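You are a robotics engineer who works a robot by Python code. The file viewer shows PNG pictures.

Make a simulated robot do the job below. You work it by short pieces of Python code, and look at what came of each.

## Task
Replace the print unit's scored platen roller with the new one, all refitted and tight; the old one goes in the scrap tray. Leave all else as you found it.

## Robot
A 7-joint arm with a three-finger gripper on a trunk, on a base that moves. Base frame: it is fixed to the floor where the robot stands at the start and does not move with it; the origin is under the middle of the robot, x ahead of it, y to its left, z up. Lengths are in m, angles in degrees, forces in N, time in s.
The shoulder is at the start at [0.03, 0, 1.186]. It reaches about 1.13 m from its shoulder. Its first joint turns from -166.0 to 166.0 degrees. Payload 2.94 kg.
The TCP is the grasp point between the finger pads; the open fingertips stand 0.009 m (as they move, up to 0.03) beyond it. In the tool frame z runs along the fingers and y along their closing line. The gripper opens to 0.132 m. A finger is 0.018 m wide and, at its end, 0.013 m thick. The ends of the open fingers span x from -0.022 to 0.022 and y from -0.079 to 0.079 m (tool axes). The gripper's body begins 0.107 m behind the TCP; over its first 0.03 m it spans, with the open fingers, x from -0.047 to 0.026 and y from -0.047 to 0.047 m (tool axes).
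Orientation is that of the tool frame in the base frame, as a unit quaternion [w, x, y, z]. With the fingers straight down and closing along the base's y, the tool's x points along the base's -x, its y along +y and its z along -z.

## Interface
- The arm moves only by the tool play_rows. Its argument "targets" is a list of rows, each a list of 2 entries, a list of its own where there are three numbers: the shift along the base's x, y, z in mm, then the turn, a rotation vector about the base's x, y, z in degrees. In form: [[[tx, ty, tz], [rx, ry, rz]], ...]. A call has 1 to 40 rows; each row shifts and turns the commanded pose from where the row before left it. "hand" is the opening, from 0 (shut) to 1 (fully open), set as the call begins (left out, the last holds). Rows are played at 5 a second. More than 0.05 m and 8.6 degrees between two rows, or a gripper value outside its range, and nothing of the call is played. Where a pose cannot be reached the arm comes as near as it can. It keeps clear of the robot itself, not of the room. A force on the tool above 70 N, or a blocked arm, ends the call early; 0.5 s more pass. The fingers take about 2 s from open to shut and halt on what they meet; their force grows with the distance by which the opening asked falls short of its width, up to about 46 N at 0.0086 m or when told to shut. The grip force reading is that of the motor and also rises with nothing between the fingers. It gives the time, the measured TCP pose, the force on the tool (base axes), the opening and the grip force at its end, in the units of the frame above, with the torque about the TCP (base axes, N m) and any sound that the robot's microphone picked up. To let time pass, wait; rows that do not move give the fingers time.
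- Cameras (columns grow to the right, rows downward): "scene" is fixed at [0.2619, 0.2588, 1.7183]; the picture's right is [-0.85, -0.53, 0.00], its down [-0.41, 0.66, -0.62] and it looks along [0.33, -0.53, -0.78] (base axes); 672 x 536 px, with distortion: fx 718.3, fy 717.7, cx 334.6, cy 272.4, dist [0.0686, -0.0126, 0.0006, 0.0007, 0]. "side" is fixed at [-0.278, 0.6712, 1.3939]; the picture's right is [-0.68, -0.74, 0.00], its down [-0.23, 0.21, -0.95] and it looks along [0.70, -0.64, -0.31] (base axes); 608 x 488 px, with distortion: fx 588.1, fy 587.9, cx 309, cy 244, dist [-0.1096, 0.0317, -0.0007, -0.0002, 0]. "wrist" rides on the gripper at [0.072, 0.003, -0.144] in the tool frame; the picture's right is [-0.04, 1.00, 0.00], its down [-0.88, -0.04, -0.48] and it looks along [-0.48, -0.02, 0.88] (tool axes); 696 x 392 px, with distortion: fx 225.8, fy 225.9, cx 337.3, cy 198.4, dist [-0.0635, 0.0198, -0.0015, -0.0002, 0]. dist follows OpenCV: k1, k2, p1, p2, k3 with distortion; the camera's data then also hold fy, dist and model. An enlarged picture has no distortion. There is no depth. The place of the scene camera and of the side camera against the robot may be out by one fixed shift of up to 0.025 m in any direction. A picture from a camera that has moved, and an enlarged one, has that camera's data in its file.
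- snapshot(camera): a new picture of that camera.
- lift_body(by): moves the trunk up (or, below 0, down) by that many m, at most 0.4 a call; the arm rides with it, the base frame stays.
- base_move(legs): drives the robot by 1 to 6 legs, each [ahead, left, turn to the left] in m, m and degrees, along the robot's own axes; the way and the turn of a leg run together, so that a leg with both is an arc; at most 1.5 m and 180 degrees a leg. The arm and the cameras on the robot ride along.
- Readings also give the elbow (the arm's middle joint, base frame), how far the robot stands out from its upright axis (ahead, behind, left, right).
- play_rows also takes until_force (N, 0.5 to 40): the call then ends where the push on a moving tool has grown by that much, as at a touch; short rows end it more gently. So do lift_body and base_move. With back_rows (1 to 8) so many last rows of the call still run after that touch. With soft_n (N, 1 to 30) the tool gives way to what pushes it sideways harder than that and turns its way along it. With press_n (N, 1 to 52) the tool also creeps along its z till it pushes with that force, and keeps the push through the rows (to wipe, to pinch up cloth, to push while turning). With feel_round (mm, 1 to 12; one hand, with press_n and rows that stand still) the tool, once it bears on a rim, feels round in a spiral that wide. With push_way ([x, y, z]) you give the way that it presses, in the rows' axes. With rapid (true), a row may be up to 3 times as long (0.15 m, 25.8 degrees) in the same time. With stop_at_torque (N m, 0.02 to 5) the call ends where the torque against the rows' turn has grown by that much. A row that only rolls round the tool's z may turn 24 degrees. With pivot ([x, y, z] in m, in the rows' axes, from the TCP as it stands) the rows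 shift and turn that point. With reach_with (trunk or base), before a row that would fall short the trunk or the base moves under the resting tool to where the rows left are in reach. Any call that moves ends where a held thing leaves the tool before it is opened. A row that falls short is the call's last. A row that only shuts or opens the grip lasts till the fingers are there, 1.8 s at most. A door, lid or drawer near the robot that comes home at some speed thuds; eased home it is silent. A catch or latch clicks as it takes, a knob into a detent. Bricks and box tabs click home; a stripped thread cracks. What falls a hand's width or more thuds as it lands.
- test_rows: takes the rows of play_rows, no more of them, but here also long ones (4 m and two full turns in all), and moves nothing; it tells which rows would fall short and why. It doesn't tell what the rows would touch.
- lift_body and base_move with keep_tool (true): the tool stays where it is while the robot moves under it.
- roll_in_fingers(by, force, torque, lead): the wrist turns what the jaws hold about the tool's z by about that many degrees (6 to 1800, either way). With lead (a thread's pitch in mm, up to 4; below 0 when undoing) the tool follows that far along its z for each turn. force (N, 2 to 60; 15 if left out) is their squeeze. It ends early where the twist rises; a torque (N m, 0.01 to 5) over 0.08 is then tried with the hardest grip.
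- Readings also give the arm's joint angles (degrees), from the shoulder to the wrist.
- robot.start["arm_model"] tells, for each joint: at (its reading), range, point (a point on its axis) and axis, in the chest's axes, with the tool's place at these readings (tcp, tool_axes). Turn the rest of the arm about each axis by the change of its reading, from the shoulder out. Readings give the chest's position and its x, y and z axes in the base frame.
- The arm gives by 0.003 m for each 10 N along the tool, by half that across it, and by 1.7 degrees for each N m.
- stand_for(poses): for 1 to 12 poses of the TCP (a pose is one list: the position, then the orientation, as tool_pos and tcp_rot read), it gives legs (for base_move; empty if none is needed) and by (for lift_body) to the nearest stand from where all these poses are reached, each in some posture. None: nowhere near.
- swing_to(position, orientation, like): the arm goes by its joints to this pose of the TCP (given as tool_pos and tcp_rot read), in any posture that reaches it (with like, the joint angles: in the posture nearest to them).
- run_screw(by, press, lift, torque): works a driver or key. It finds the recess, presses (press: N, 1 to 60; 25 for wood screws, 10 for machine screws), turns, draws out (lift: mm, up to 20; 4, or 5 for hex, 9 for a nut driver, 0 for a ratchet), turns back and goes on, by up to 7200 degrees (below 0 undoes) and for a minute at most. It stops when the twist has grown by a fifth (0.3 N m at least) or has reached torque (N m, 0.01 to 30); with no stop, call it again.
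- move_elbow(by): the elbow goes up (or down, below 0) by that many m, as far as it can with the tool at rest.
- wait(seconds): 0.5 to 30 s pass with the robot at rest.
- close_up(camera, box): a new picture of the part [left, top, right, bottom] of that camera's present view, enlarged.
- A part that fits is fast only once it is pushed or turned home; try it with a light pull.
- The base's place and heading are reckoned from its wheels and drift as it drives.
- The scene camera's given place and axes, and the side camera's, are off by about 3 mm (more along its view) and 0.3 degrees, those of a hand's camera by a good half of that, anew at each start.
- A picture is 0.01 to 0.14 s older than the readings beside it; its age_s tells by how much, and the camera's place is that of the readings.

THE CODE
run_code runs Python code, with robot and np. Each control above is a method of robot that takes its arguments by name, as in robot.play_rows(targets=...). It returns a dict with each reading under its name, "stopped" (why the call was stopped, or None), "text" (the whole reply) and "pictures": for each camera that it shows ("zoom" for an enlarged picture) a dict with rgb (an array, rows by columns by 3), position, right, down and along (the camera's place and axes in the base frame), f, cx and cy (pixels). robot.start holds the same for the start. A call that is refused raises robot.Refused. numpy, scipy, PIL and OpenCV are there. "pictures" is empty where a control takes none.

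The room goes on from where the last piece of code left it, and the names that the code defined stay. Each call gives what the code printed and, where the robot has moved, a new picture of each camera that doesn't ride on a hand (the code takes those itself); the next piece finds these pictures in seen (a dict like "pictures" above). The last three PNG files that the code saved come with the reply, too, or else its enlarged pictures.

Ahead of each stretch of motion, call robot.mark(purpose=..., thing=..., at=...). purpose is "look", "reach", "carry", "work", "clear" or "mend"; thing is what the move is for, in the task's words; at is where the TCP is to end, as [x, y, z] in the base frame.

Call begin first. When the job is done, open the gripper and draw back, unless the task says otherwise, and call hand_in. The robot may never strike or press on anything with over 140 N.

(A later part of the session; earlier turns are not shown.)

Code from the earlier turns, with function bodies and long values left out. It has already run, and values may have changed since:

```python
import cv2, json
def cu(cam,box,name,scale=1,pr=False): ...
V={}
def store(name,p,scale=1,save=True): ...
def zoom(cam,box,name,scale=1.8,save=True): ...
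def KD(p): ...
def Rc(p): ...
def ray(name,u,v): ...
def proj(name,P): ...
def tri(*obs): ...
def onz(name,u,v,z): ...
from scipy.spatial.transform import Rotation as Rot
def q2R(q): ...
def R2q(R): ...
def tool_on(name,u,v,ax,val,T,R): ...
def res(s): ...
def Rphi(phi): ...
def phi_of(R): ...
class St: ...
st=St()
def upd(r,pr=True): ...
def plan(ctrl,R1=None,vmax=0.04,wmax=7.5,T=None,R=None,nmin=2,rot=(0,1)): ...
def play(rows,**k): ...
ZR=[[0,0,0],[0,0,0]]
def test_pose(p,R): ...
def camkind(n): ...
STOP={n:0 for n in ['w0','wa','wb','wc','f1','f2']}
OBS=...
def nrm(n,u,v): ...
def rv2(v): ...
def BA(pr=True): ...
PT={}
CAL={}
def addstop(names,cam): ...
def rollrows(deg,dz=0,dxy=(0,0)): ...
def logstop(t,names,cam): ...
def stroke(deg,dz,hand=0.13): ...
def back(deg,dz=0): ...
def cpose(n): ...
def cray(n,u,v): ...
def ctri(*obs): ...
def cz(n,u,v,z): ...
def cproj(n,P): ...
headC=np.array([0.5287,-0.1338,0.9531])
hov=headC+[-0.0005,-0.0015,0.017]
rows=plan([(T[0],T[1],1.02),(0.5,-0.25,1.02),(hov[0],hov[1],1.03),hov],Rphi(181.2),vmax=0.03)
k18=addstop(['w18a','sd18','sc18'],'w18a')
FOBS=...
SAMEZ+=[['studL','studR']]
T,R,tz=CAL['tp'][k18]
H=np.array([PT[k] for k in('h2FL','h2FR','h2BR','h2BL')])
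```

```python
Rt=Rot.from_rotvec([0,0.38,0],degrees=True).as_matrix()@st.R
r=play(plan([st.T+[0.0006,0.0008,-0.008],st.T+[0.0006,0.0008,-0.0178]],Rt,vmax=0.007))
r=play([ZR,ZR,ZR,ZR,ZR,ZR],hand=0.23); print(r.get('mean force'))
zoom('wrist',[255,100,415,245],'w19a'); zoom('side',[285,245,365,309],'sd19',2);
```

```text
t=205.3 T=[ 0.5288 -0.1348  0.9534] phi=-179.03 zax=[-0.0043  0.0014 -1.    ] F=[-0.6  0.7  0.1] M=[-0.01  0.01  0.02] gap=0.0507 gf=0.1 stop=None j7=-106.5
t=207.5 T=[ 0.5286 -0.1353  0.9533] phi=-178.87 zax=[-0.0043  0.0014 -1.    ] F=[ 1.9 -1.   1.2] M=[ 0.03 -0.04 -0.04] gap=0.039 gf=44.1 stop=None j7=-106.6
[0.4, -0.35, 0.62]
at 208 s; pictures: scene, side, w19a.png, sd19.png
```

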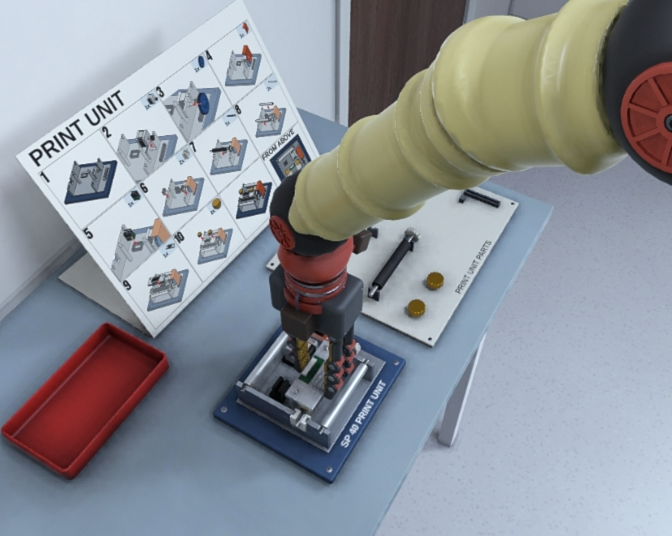

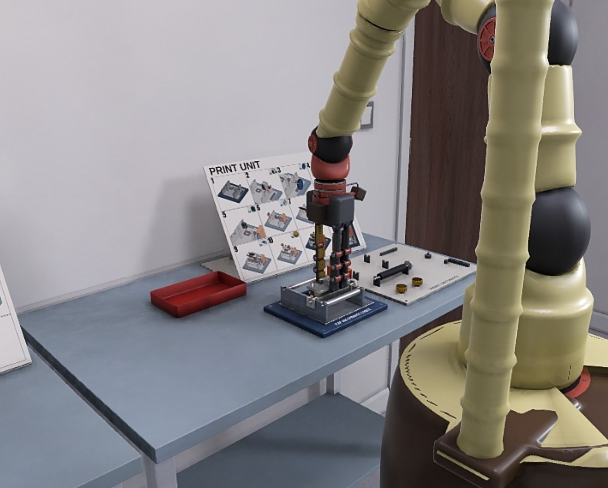

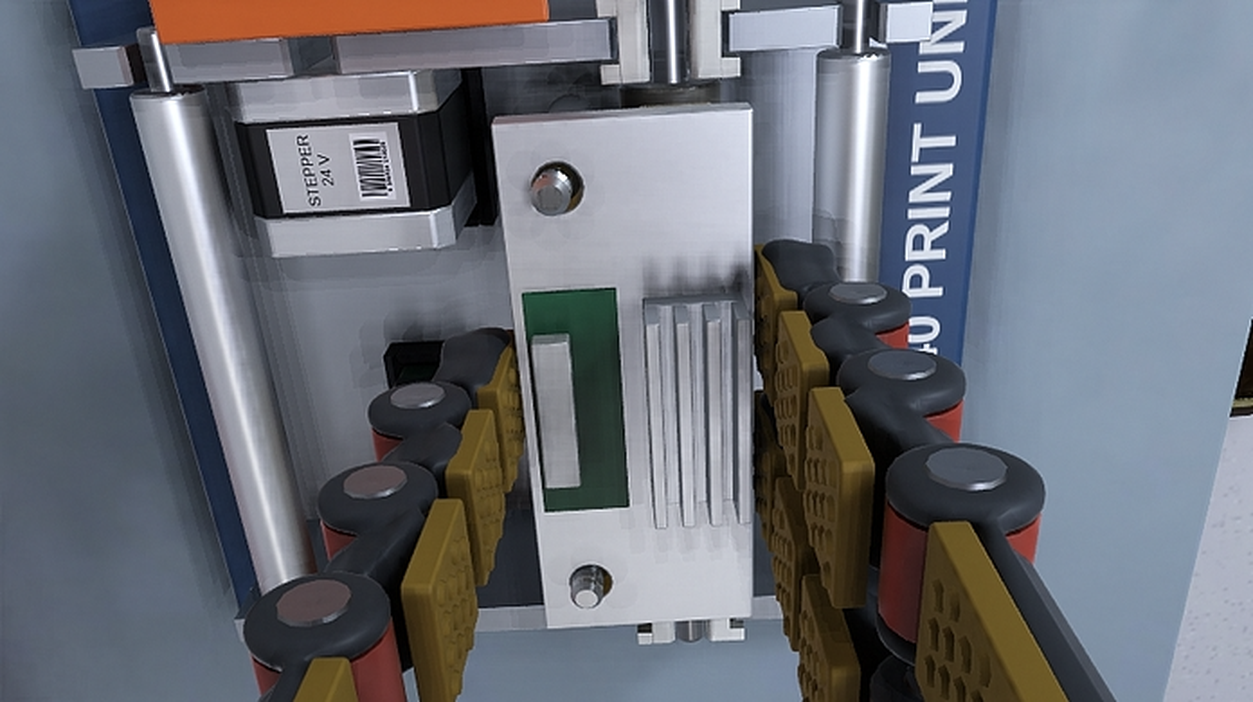

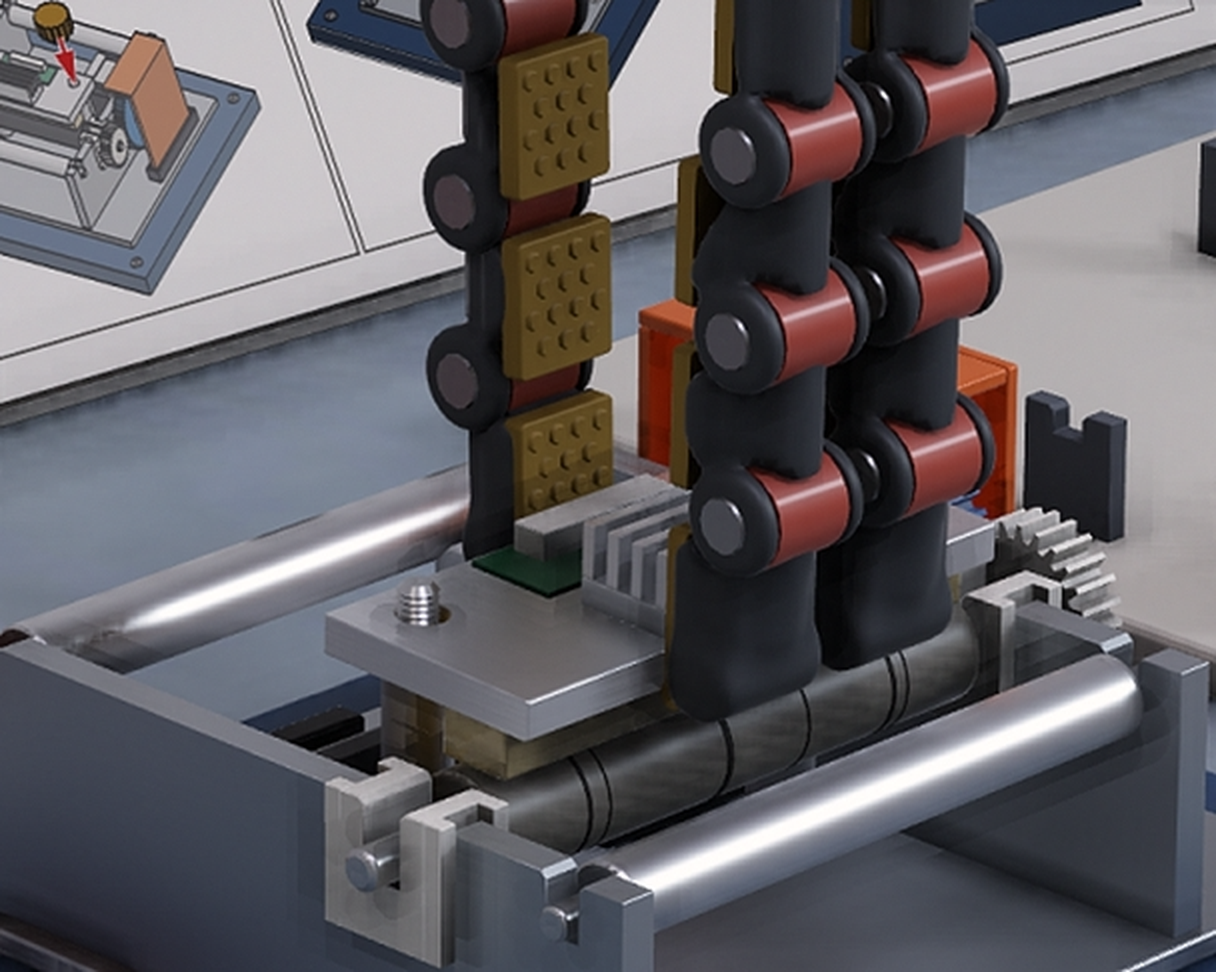

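```python
TheadHome=st.T.copy(); RheadHome=st.R.copy()
rest=np.array([0.6698,-0.5156,0.9032])
robot.mark(purpose="carry",thing="print head",at=[float(a) for a in rest])
r=play([[[0.3,0,2],[0,0,0]],[[0.2,0,4],[0,0,0]],[[0,0,4],[0,0,0]],[[0,0,4],[0,0,0]]],until_force=10)
assert r['stopped'] is None and r['finger_gap']>0.037
T=st.T
rows=plan([(T[0],T[1],1.05),(0.60,-0.30,1.02),(rest[0],rest[1],1.0),rest+[0,0,0.009]],Rphi(181.5),vmax=0.035)
print(robot.test_rows(targets=rows)['text'])
r=play(rows)
zoom('wrist',[255,100,415,245],'w20a'); zoom('scene',[325,130,437,220],'sc20'); zoom('side',[360,220,430,276],'sd20',2);
```

```text
t=208.8 T=[ 0.5291 -0.1347  0.9669] phi=-178.86 zax=[-0.0071  0.0042 -1.    ] F=[-0.3  0.  -0.5] M=[ 0.02 -0.01  0.  ] gap=0.039 gf=44.5 stop=None j7=-106.5
every row is in reach
t=213.2 T=[ 0.6706 -0.5143  0.9129] phi=-178.54 zax=[ 0.0071 -0.0013 -1.    ] F=[-0.2  0.  -0.9] M=[0.01 0.02 0.  ] gap=0.039 gf=44.4 stop=None j7=-130.5
at 213 s; pictures: scene, side, w20a.png, sc20.png, sd20.png
```

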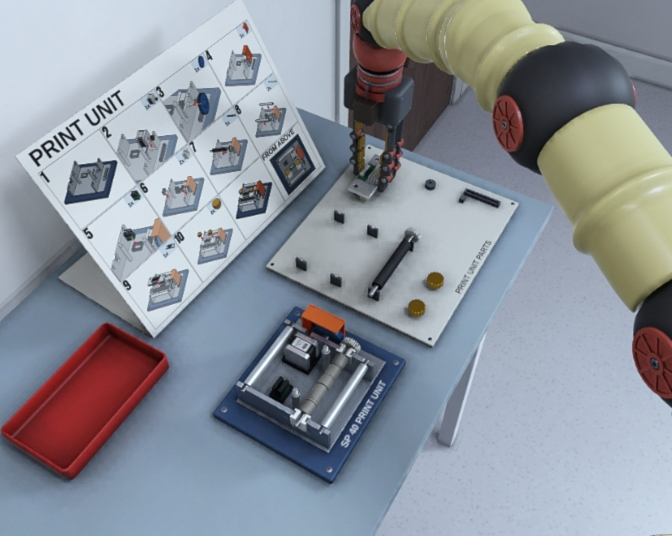

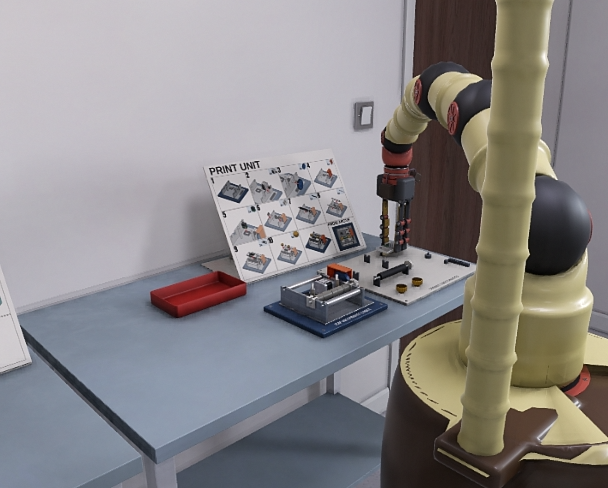

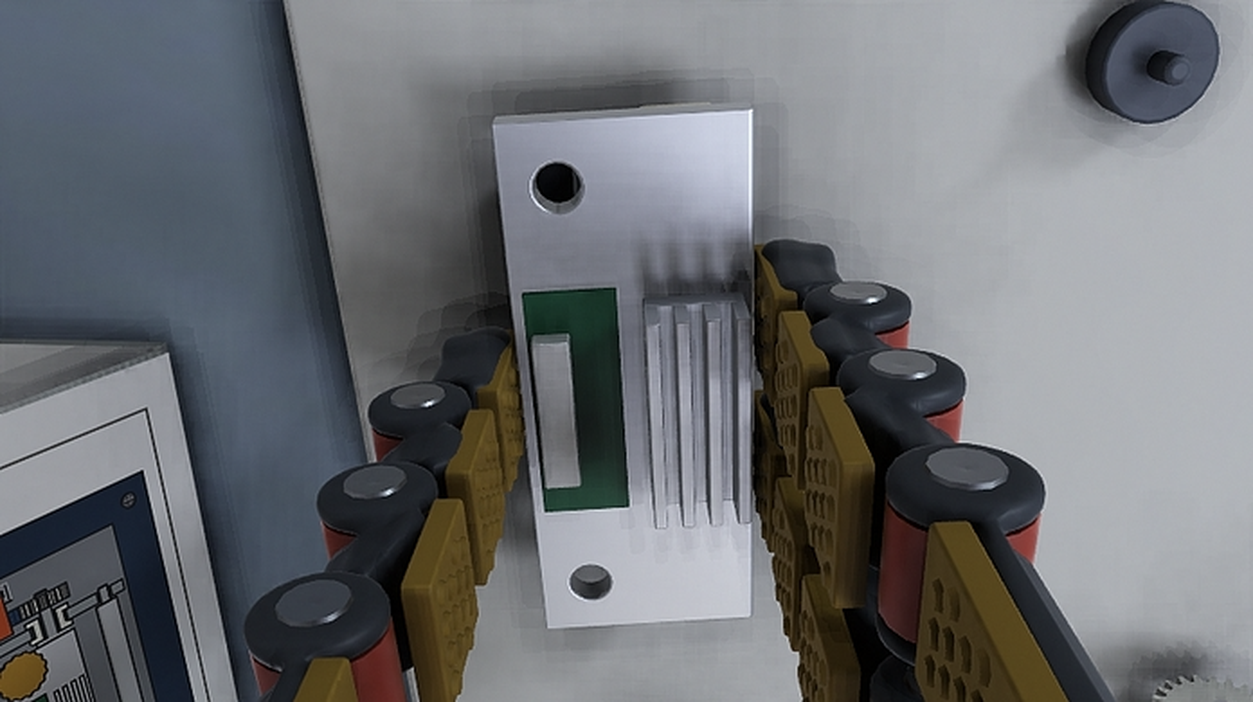

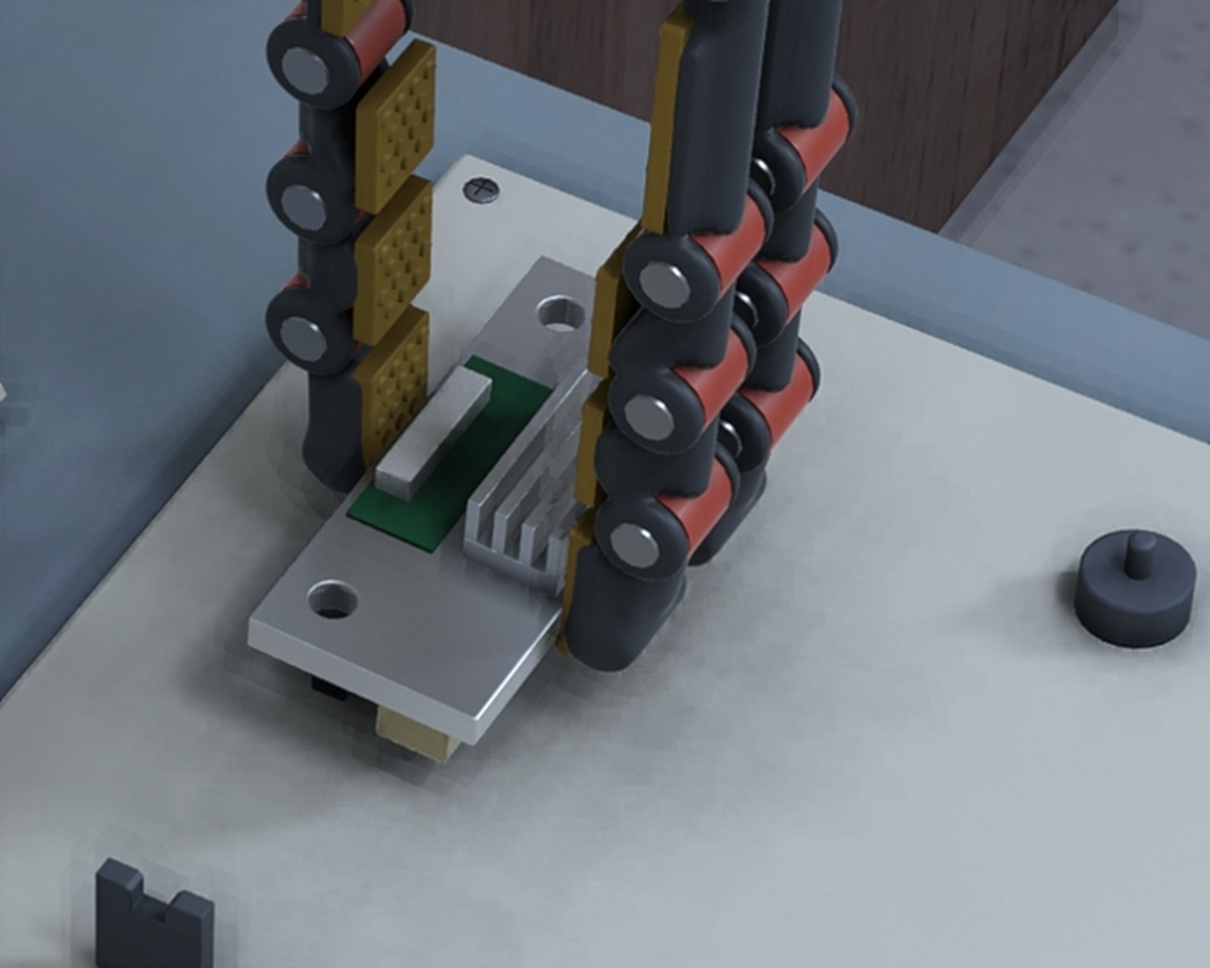

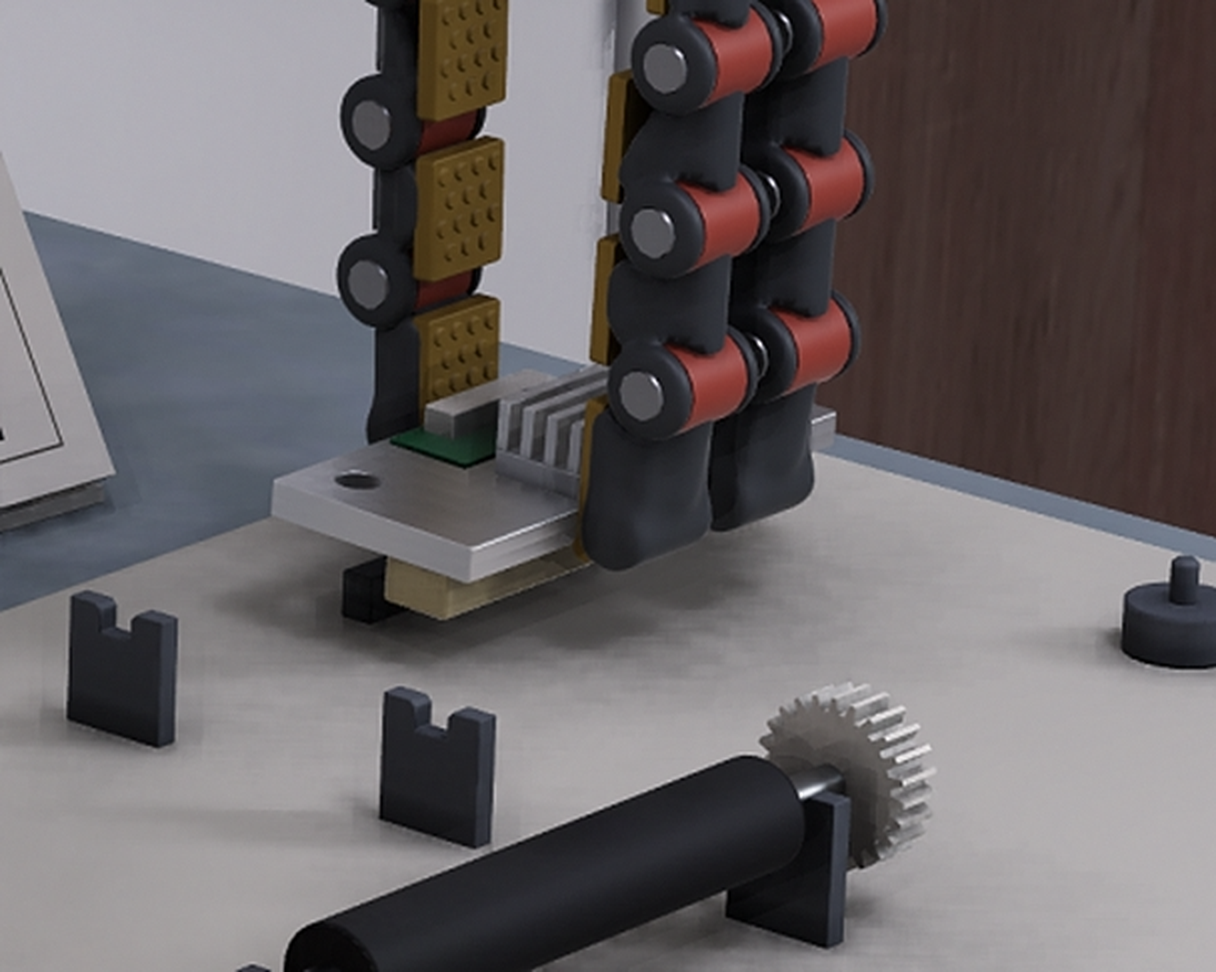

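```python
r=play([[[0,0,-3],[0,0,0]]]*2+[[[0,0,-1.5],[0,0,0]]]*6,until_force=3.0)
zoom('side',[360,220,430,276],'sd21',2);
zoom('scene',[262,335,374,425],'sc21'); zoom('side',[295,255,365,311],'sd21b',2);
```

```text
t=215.1 T=[ 0.669  -0.5139  0.904 ] phi=-178.54 zax=[ 0.0057  0.0001 -1.    ] F=[ 0.7 -0.3  1.3] M=[ 0.09 -0.01 -0.06] gap=0.039 gf=43.9 stop=stopped in row 7: the force on the tool changed by as much as was asked; the commanded pose now lies on the row's line, as far along as the tool got j7=-130.6
at 215 s; pictures: scene, side, sd21.png, sc21.png, sd21b.png
```

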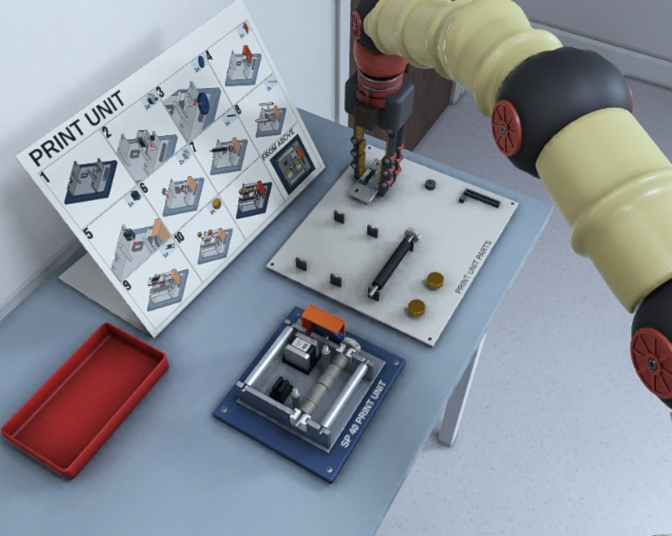

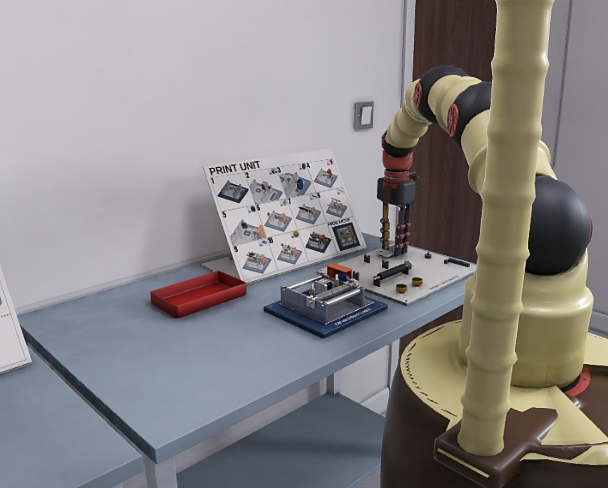

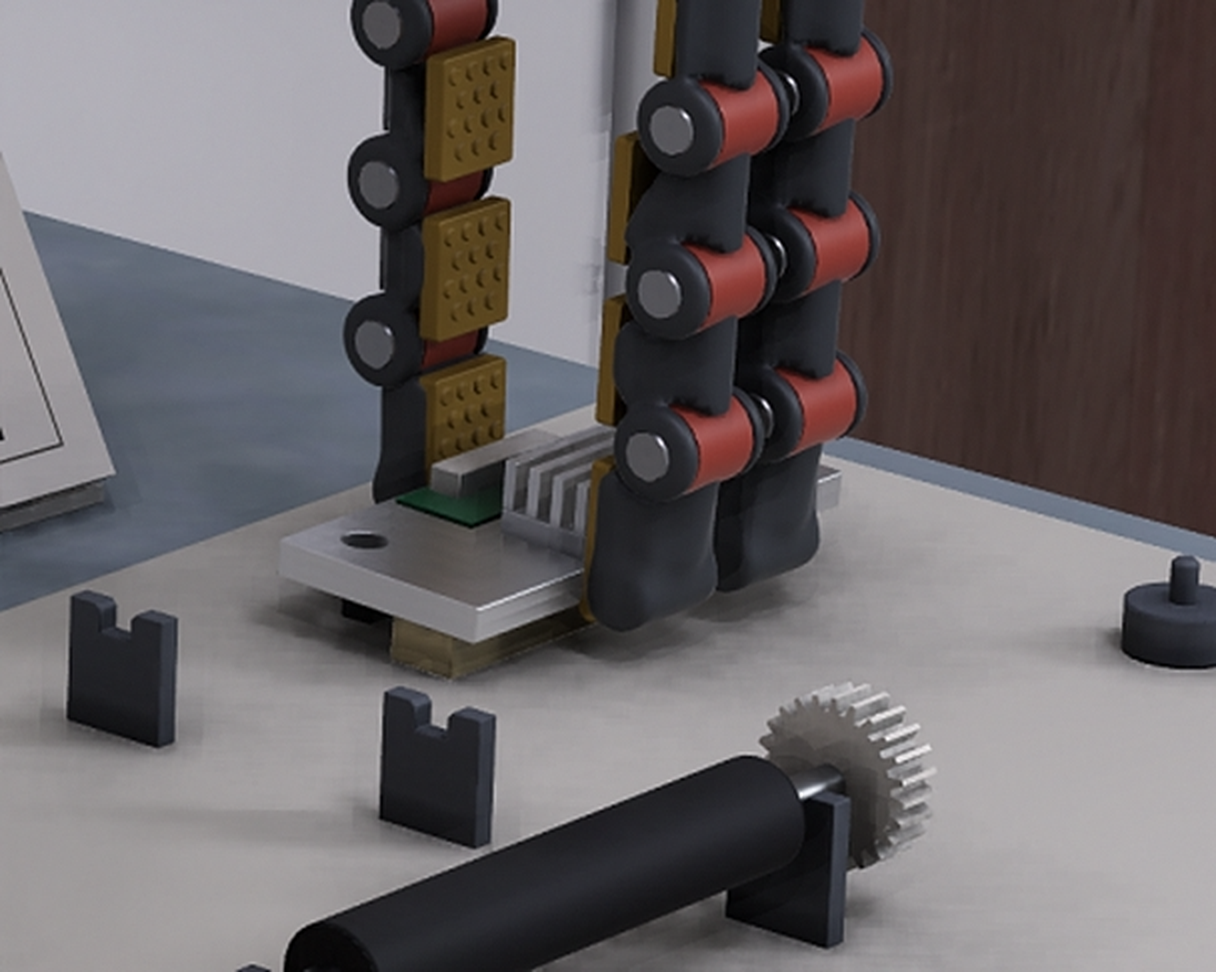

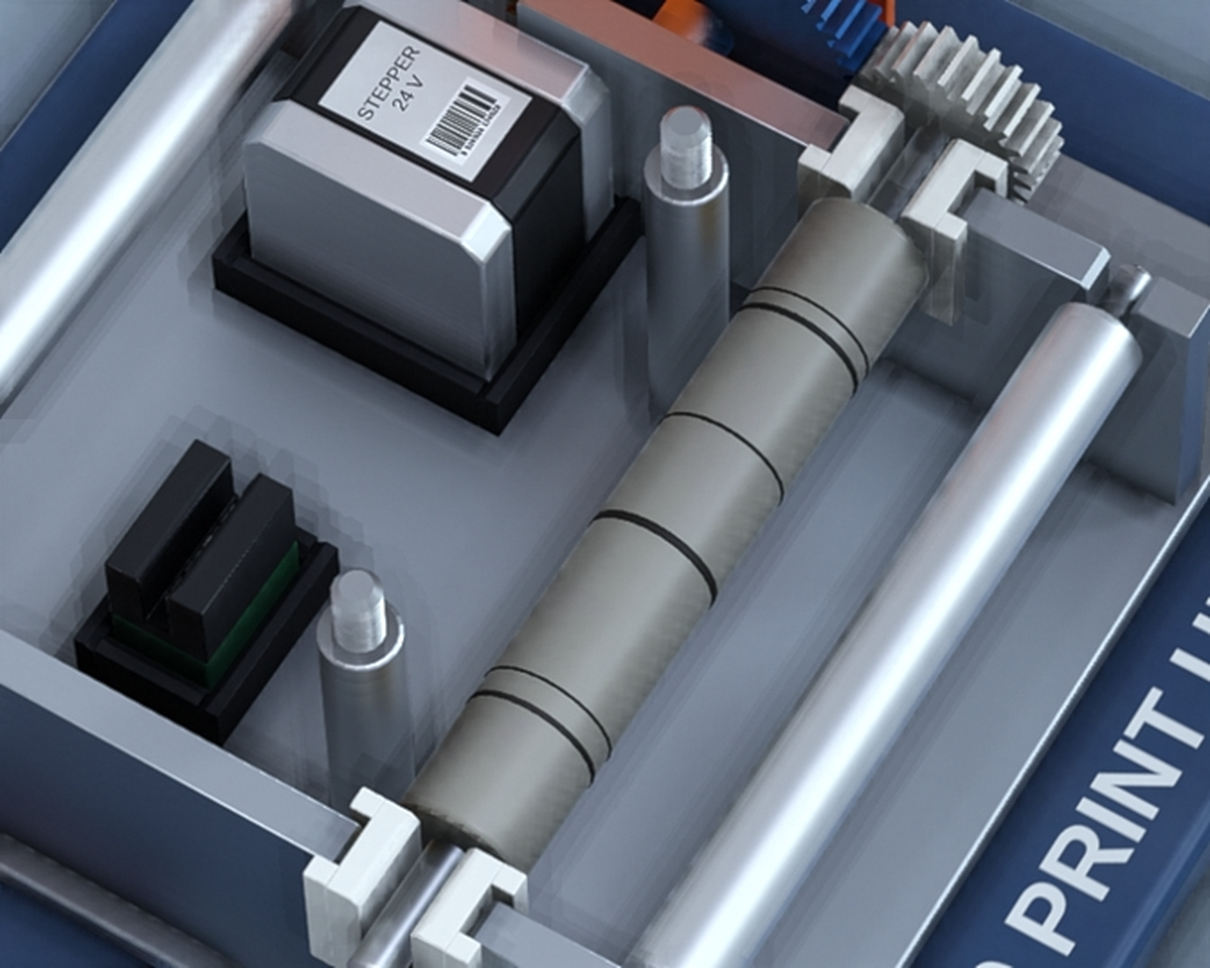

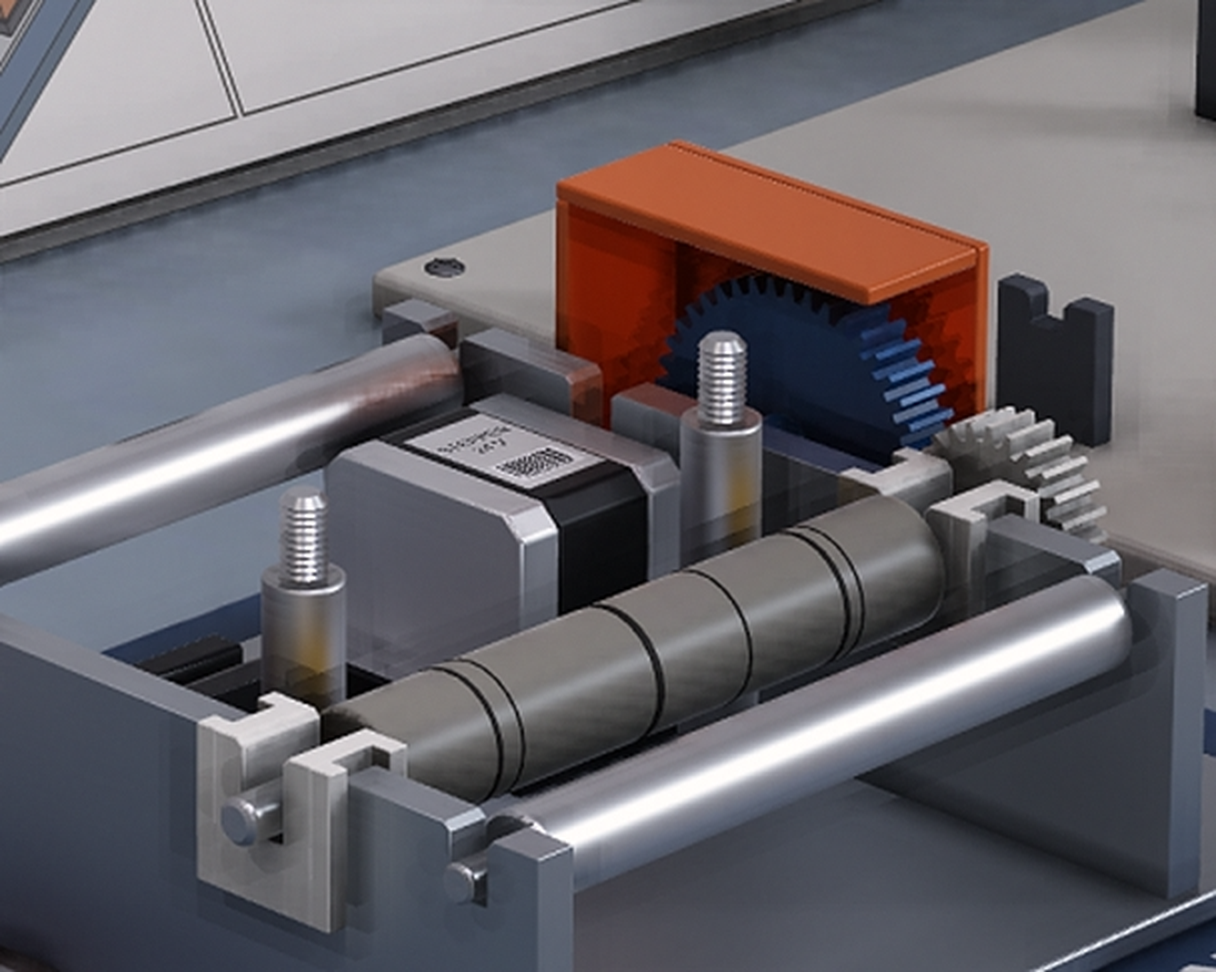

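```python
TheadRest=st.T.copy(); RheadRest=st.R.copy()
YAW=1.5
def Rtilt(th,yaw=YAW): return (Rot.from_euler('z',yaw,degrees=True)*Rot.from_euler('y',th,degrees=True)).as_matrix()@Rphi(180)
Rg=Rtilt(28); axC=np.array([0.5203,-0.1345,0.9082]); Tg=axC-Rg[:,2]*0.0248
hov=Tg-Rg[:,2]*0.025+[0,-0.001,0]
print(Tg,hov)
T=st.T
rows=plan([(T[0],T[1],1.02),(0.60,-0.30,1.02),hov+[0.02,0,0.08],hov],Rg,vmax=0.035,rot=(0.15,0.9))
print(robot.test_rows(targets=rows)['text'])
robot.mark(purpose="clear",thing="print head",at=[float(T[0]),float(T[1]),0.94])
r=play([ZR],hand=0.38)
robot.mark(purpose="reach",thing="scored platen roller",at=[float(a) for a in Tg])
r=play(rows); print(r['joint angles'])
zoom('wrist',[255,70,415,245],'w22a'); zoom('side',[285,245,365,309],'sd22',2); zoom('scene',[262,335,374,425],'sc22');
```

```text
[ 0.5319 -0.1342  0.9301] [ 0.5437 -0.1349  0.9522]
every row is in reach
t=216.3 T=[ 0.6689 -0.5135  0.9035] phi=-178.54 zax=[ 0.0057  0.0001 -1.    ] F=[0.3 0.1 0. ] M=[ 0.    0.03 -0.02] gap=0.0499 gf=0.0 stop=None j7=-130.6
t=220.5 T=[ 0.5446 -0.1369  0.9515] phi=-178.62 zax=[-0.4665 -0.014  -0.8844] F=[-0.4  0.1  0.2] M=[ 0.05  0.02 -0.02] gap=0.0499 gf=0.1 stop=None j7=-99.7
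[11.9, 31.3, 27.2, 77.1, -6.6, 71.4, -99.7]
at 220 s; pictures: scene, side, w22a.png, sd22.png, sc22.png
```

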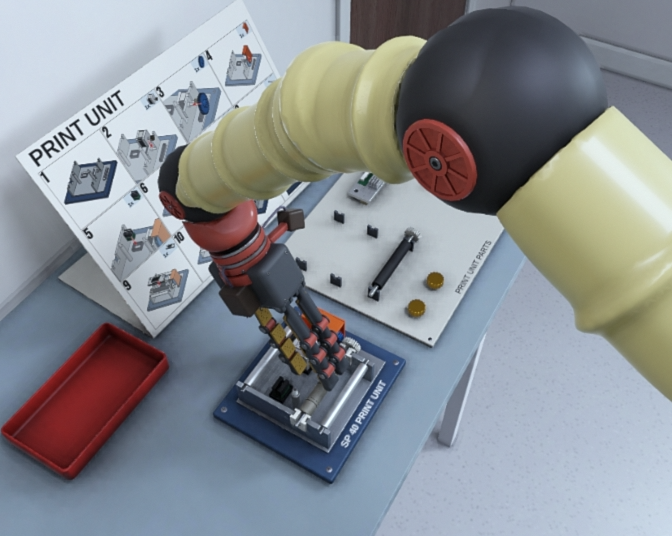

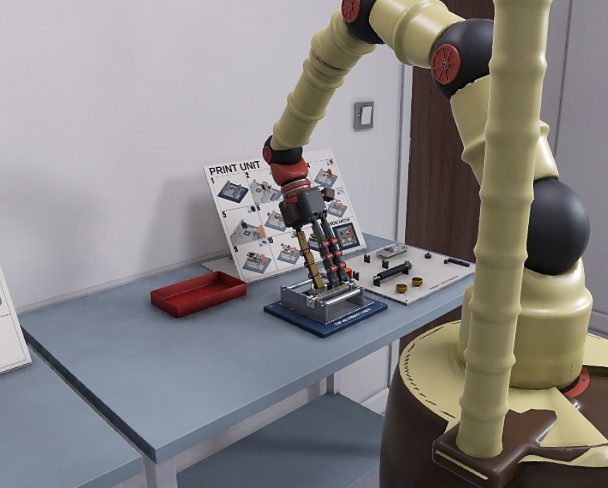

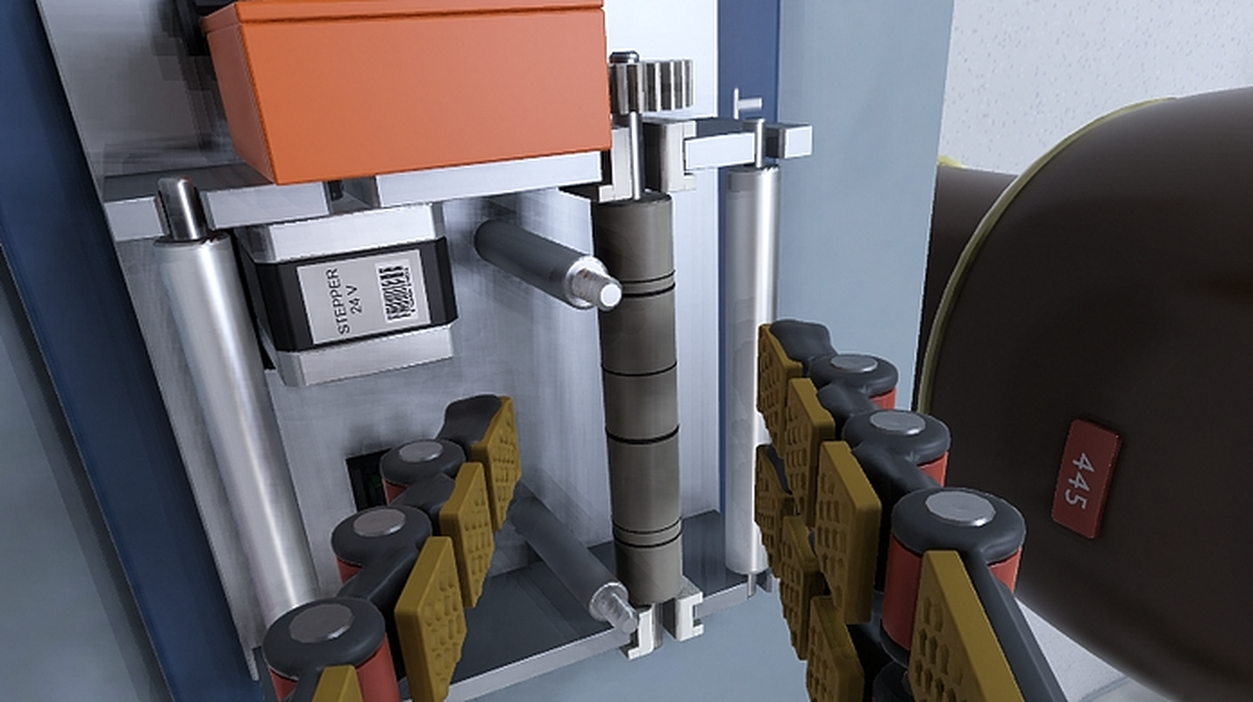

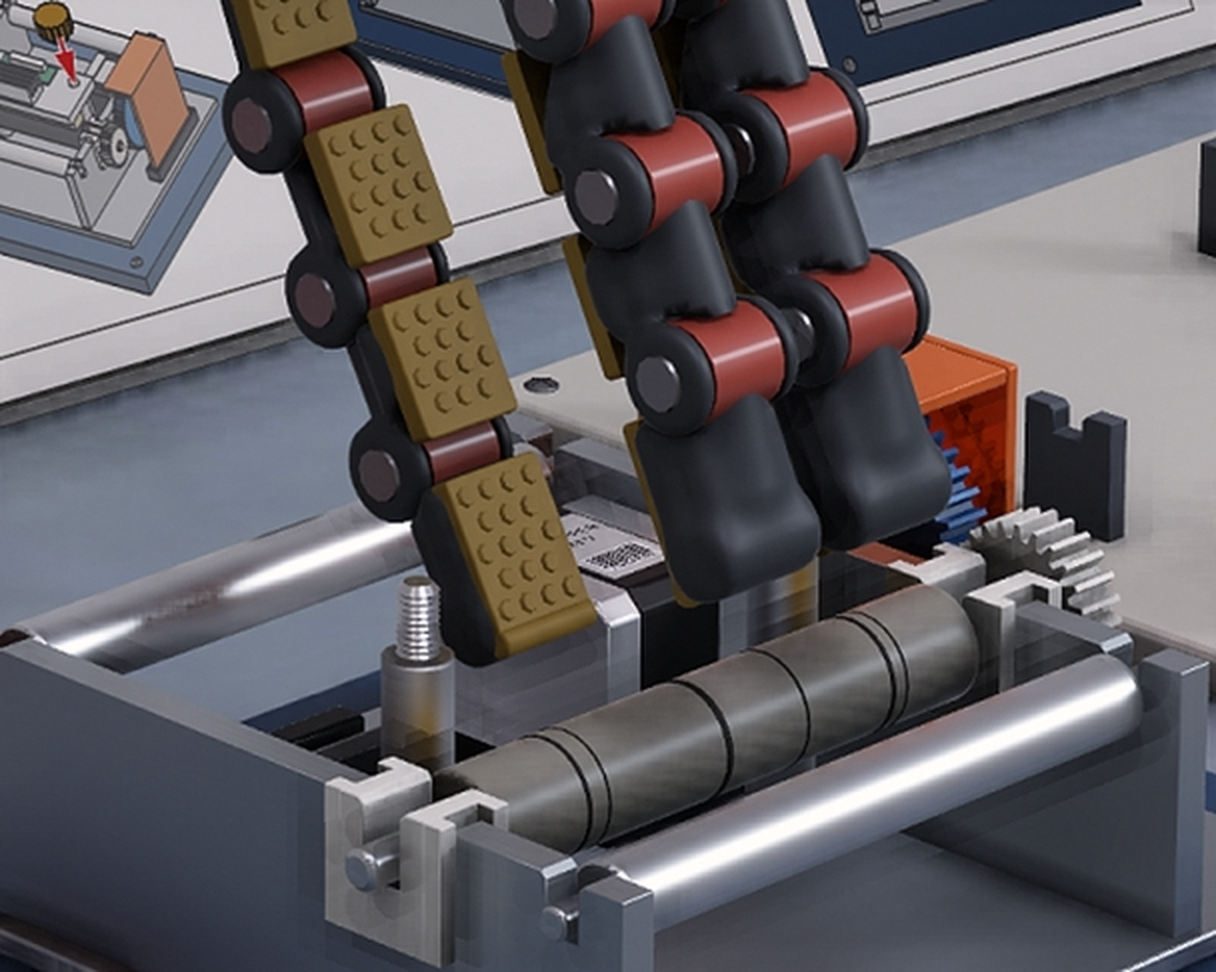

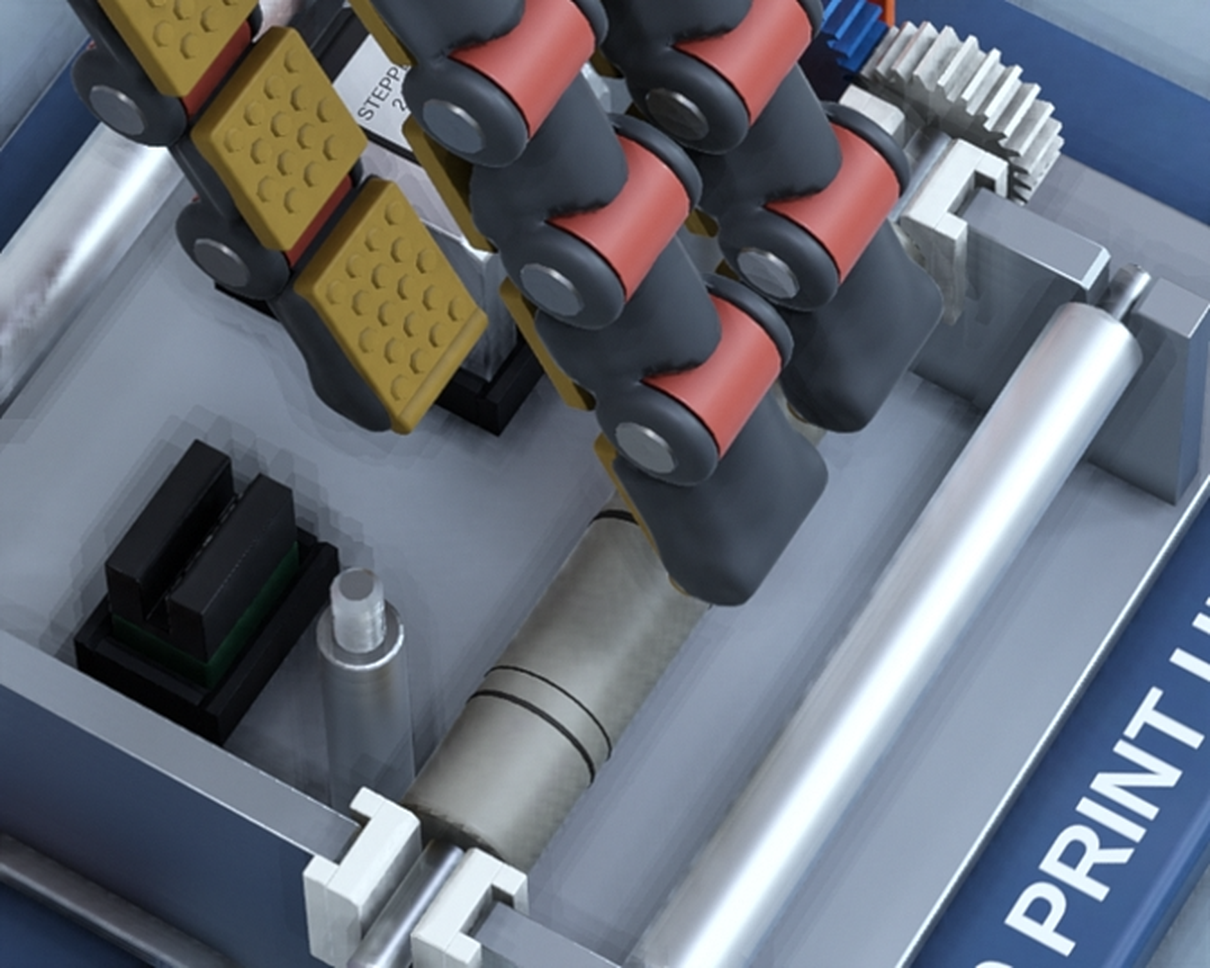

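```python
zoom('wrist',[285,70,401,136],'w22b'); zoom('wrist',[285,190,401,256],'w22c'); zoom('scene',[326,325,376,365],'gear0')
k22=addstop(['w22a','w22b','w22c','sd22','sc22'],'w22a')
OBS['studL']+=[('sc22',355,583)]; OBS['studR']+=[('w22a',612,294),('sc21',686,121)]
OBS['mot1']+=[('w22a',419,249)]; OBS['mot2']+=[('w22a',296,267)]; OBS['mot3']+=[('w22a',431,323)]
OBS['wallFRo']+=[('w22a',813,125)]
FOBS+=[('sd22',501,660,-.009,-1),('sd22',597,622,.009,-1),('sc22',404,434,-.009,-1),('sc22',488,324,.009,-1),('w22a',510,399,.009,-1),('w22a',759,326,.022,1)]
BA()
T,R,tz=CAL['tp'][k22]
a0=PT['platenEnd']; u=np.array([np.sin(np.radians(YAW)),-np.cos(np.radians(YAW)),0])
print(a0,PT['guideEnd']); print([R.T@(a0+u*s-T)*1000 for s in (0.02,0.066,0.112)])
```

```text
cost 119.8664166570499 shift [ 0.0032 -0.0102 -0.0075] wrist [ 0.0734  0.0039 -0.1427] [ 0.0861 -0.1145 -0.0204] inset,gap [0.     0.0002]
stop 0 [ 0.1787 -0.466   1.046 ] [ 0.4998 -0.1535 -0.3347] [-0.0123 -0.0075 -0.0492] tip 0.008326549232092967
stop 1 [ 0.5388 -0.1738  1.0056] [ 0.6432 -1.2428  0.3979] [-0.0723  0.0766  0.1853] tip 0.02995852063240336
stop 2 [ 0.5395 -0.1685  0.9735] [-0.2832  0.6743  0.5579] [-0.0476  0.0145  0.0484] tip 0.03012411809371512
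stop 3 [ 0.5393 -0.17    0.9758] [-0.0389  0.1804  0.1428] [-0.0661 -0.0534  0.0925] tip 0.026852753417540634
stop 4 [ 0.487  -0.3835  0.9064] [1.2552 0.7027 0.1566] [-0.009   0.0757  0.0404] tip 0.029
stop 5 [ 0.5391 -0.1693  0.9739] [-0.0385 -0.4    -0.8607] [-0.1033 -0.083   0.0366] tip 0.029247884431011784
stop 6 [ 0.5407 -0.1699  0.9776] [-0.9144  0.0591 -0.0109] [0.0433 0.1517 0.0224] tip 0.029
stop 7 [ 0.5398 -0.0963  0.9882] [-0.0478 -0.2627 -0.1535] [ 0.042  -0.1579  0.0287] tip 0.029928937044102915
stop 8 [ 0.5388 -0.1002  0.9749] [0.7898 0.4794 1.3803] [-0.0103 -0.0547  0.0506] tip 0.029633507715279395
stop 9 [ 0.4864 -0.3242  0.9077] [0.001  0.1352 0.791 ] [-0.0108  0.0775 -0.02  ] tip 0.029
stop 10 [ 0.5281 -0.1347  0.971 ] [-1.6263  0.3399 -0.4564] [0.0528 0.1766 0.1164] tip 0.029467476532979115
stop 11 [ 0.5446 -0.1367  0.9507] [-0.0403  0.2068 -0.7529] [ 0.1106  0.0869 -0.0615] tip 0.02982889703880639
big [('nutL', 'w1b', array([-3.2,  5.1])), ('studR', 'w18a', array([-1. ,  3.9]))]
fing [ 0.7 -0.1 -0.   1.3  2.  -2.5  1.9 -2.   1.4  1.9  0.3  0.1  1.1 -1.5  0.1  1.4  2.4 -3.5  0.2 -1.3 -3.5 -1.6 -1.8  0.8 -0.4  0.2 -0.9  0.3  0.4
  1.4 -0.9 -2.8 -2.5 -0.  -0.4 -1.4  1.9 -1.2  1.2 -4.4  0.4  1.5  0.4  0.9  0.   2.1 -0.3  1.   0.   1.3 -3.8 -2.6 -2.1 -0.1 -0.5  0.9 -2.2 -0.7
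 -0.9 -0.1  5.9 -2.6  3.3 -8.1  3.1 -0.7  3.3  1.1  2.6 -3.  -1.1 -2.8 -0.7  2.2 -5.  -3.  -2.4  1.3 -4.  -0.1 -0.8 -1.8  1.6  0.6 -2.9 -0.5  1.
  1.4 -0.9  1.4 -2.1 -1.5  0.5  1.5  4.1 -1.4 -1.9 -0.1 -0.3 -0.6 -2.3  3.7 -2.  -0.5  1.4 -1.1  5.  -5.5 -0.4 -2.   3.2  2.3  0.2 -0.2  1.9 -2.2
 -0.8 -1.3]
[ 0.5186 -0.0685  0.9087] [ 0.4889 -0.0755  0.9087]
[array([-48.7833,   1.7896,  48.5525]), array([-2.7834,  1.7026, 48.5318]), array([43.2165,  1.6156, 48.5112])]
at 220 s; pictures: w22b.png, w22c.png, gear0.png
```

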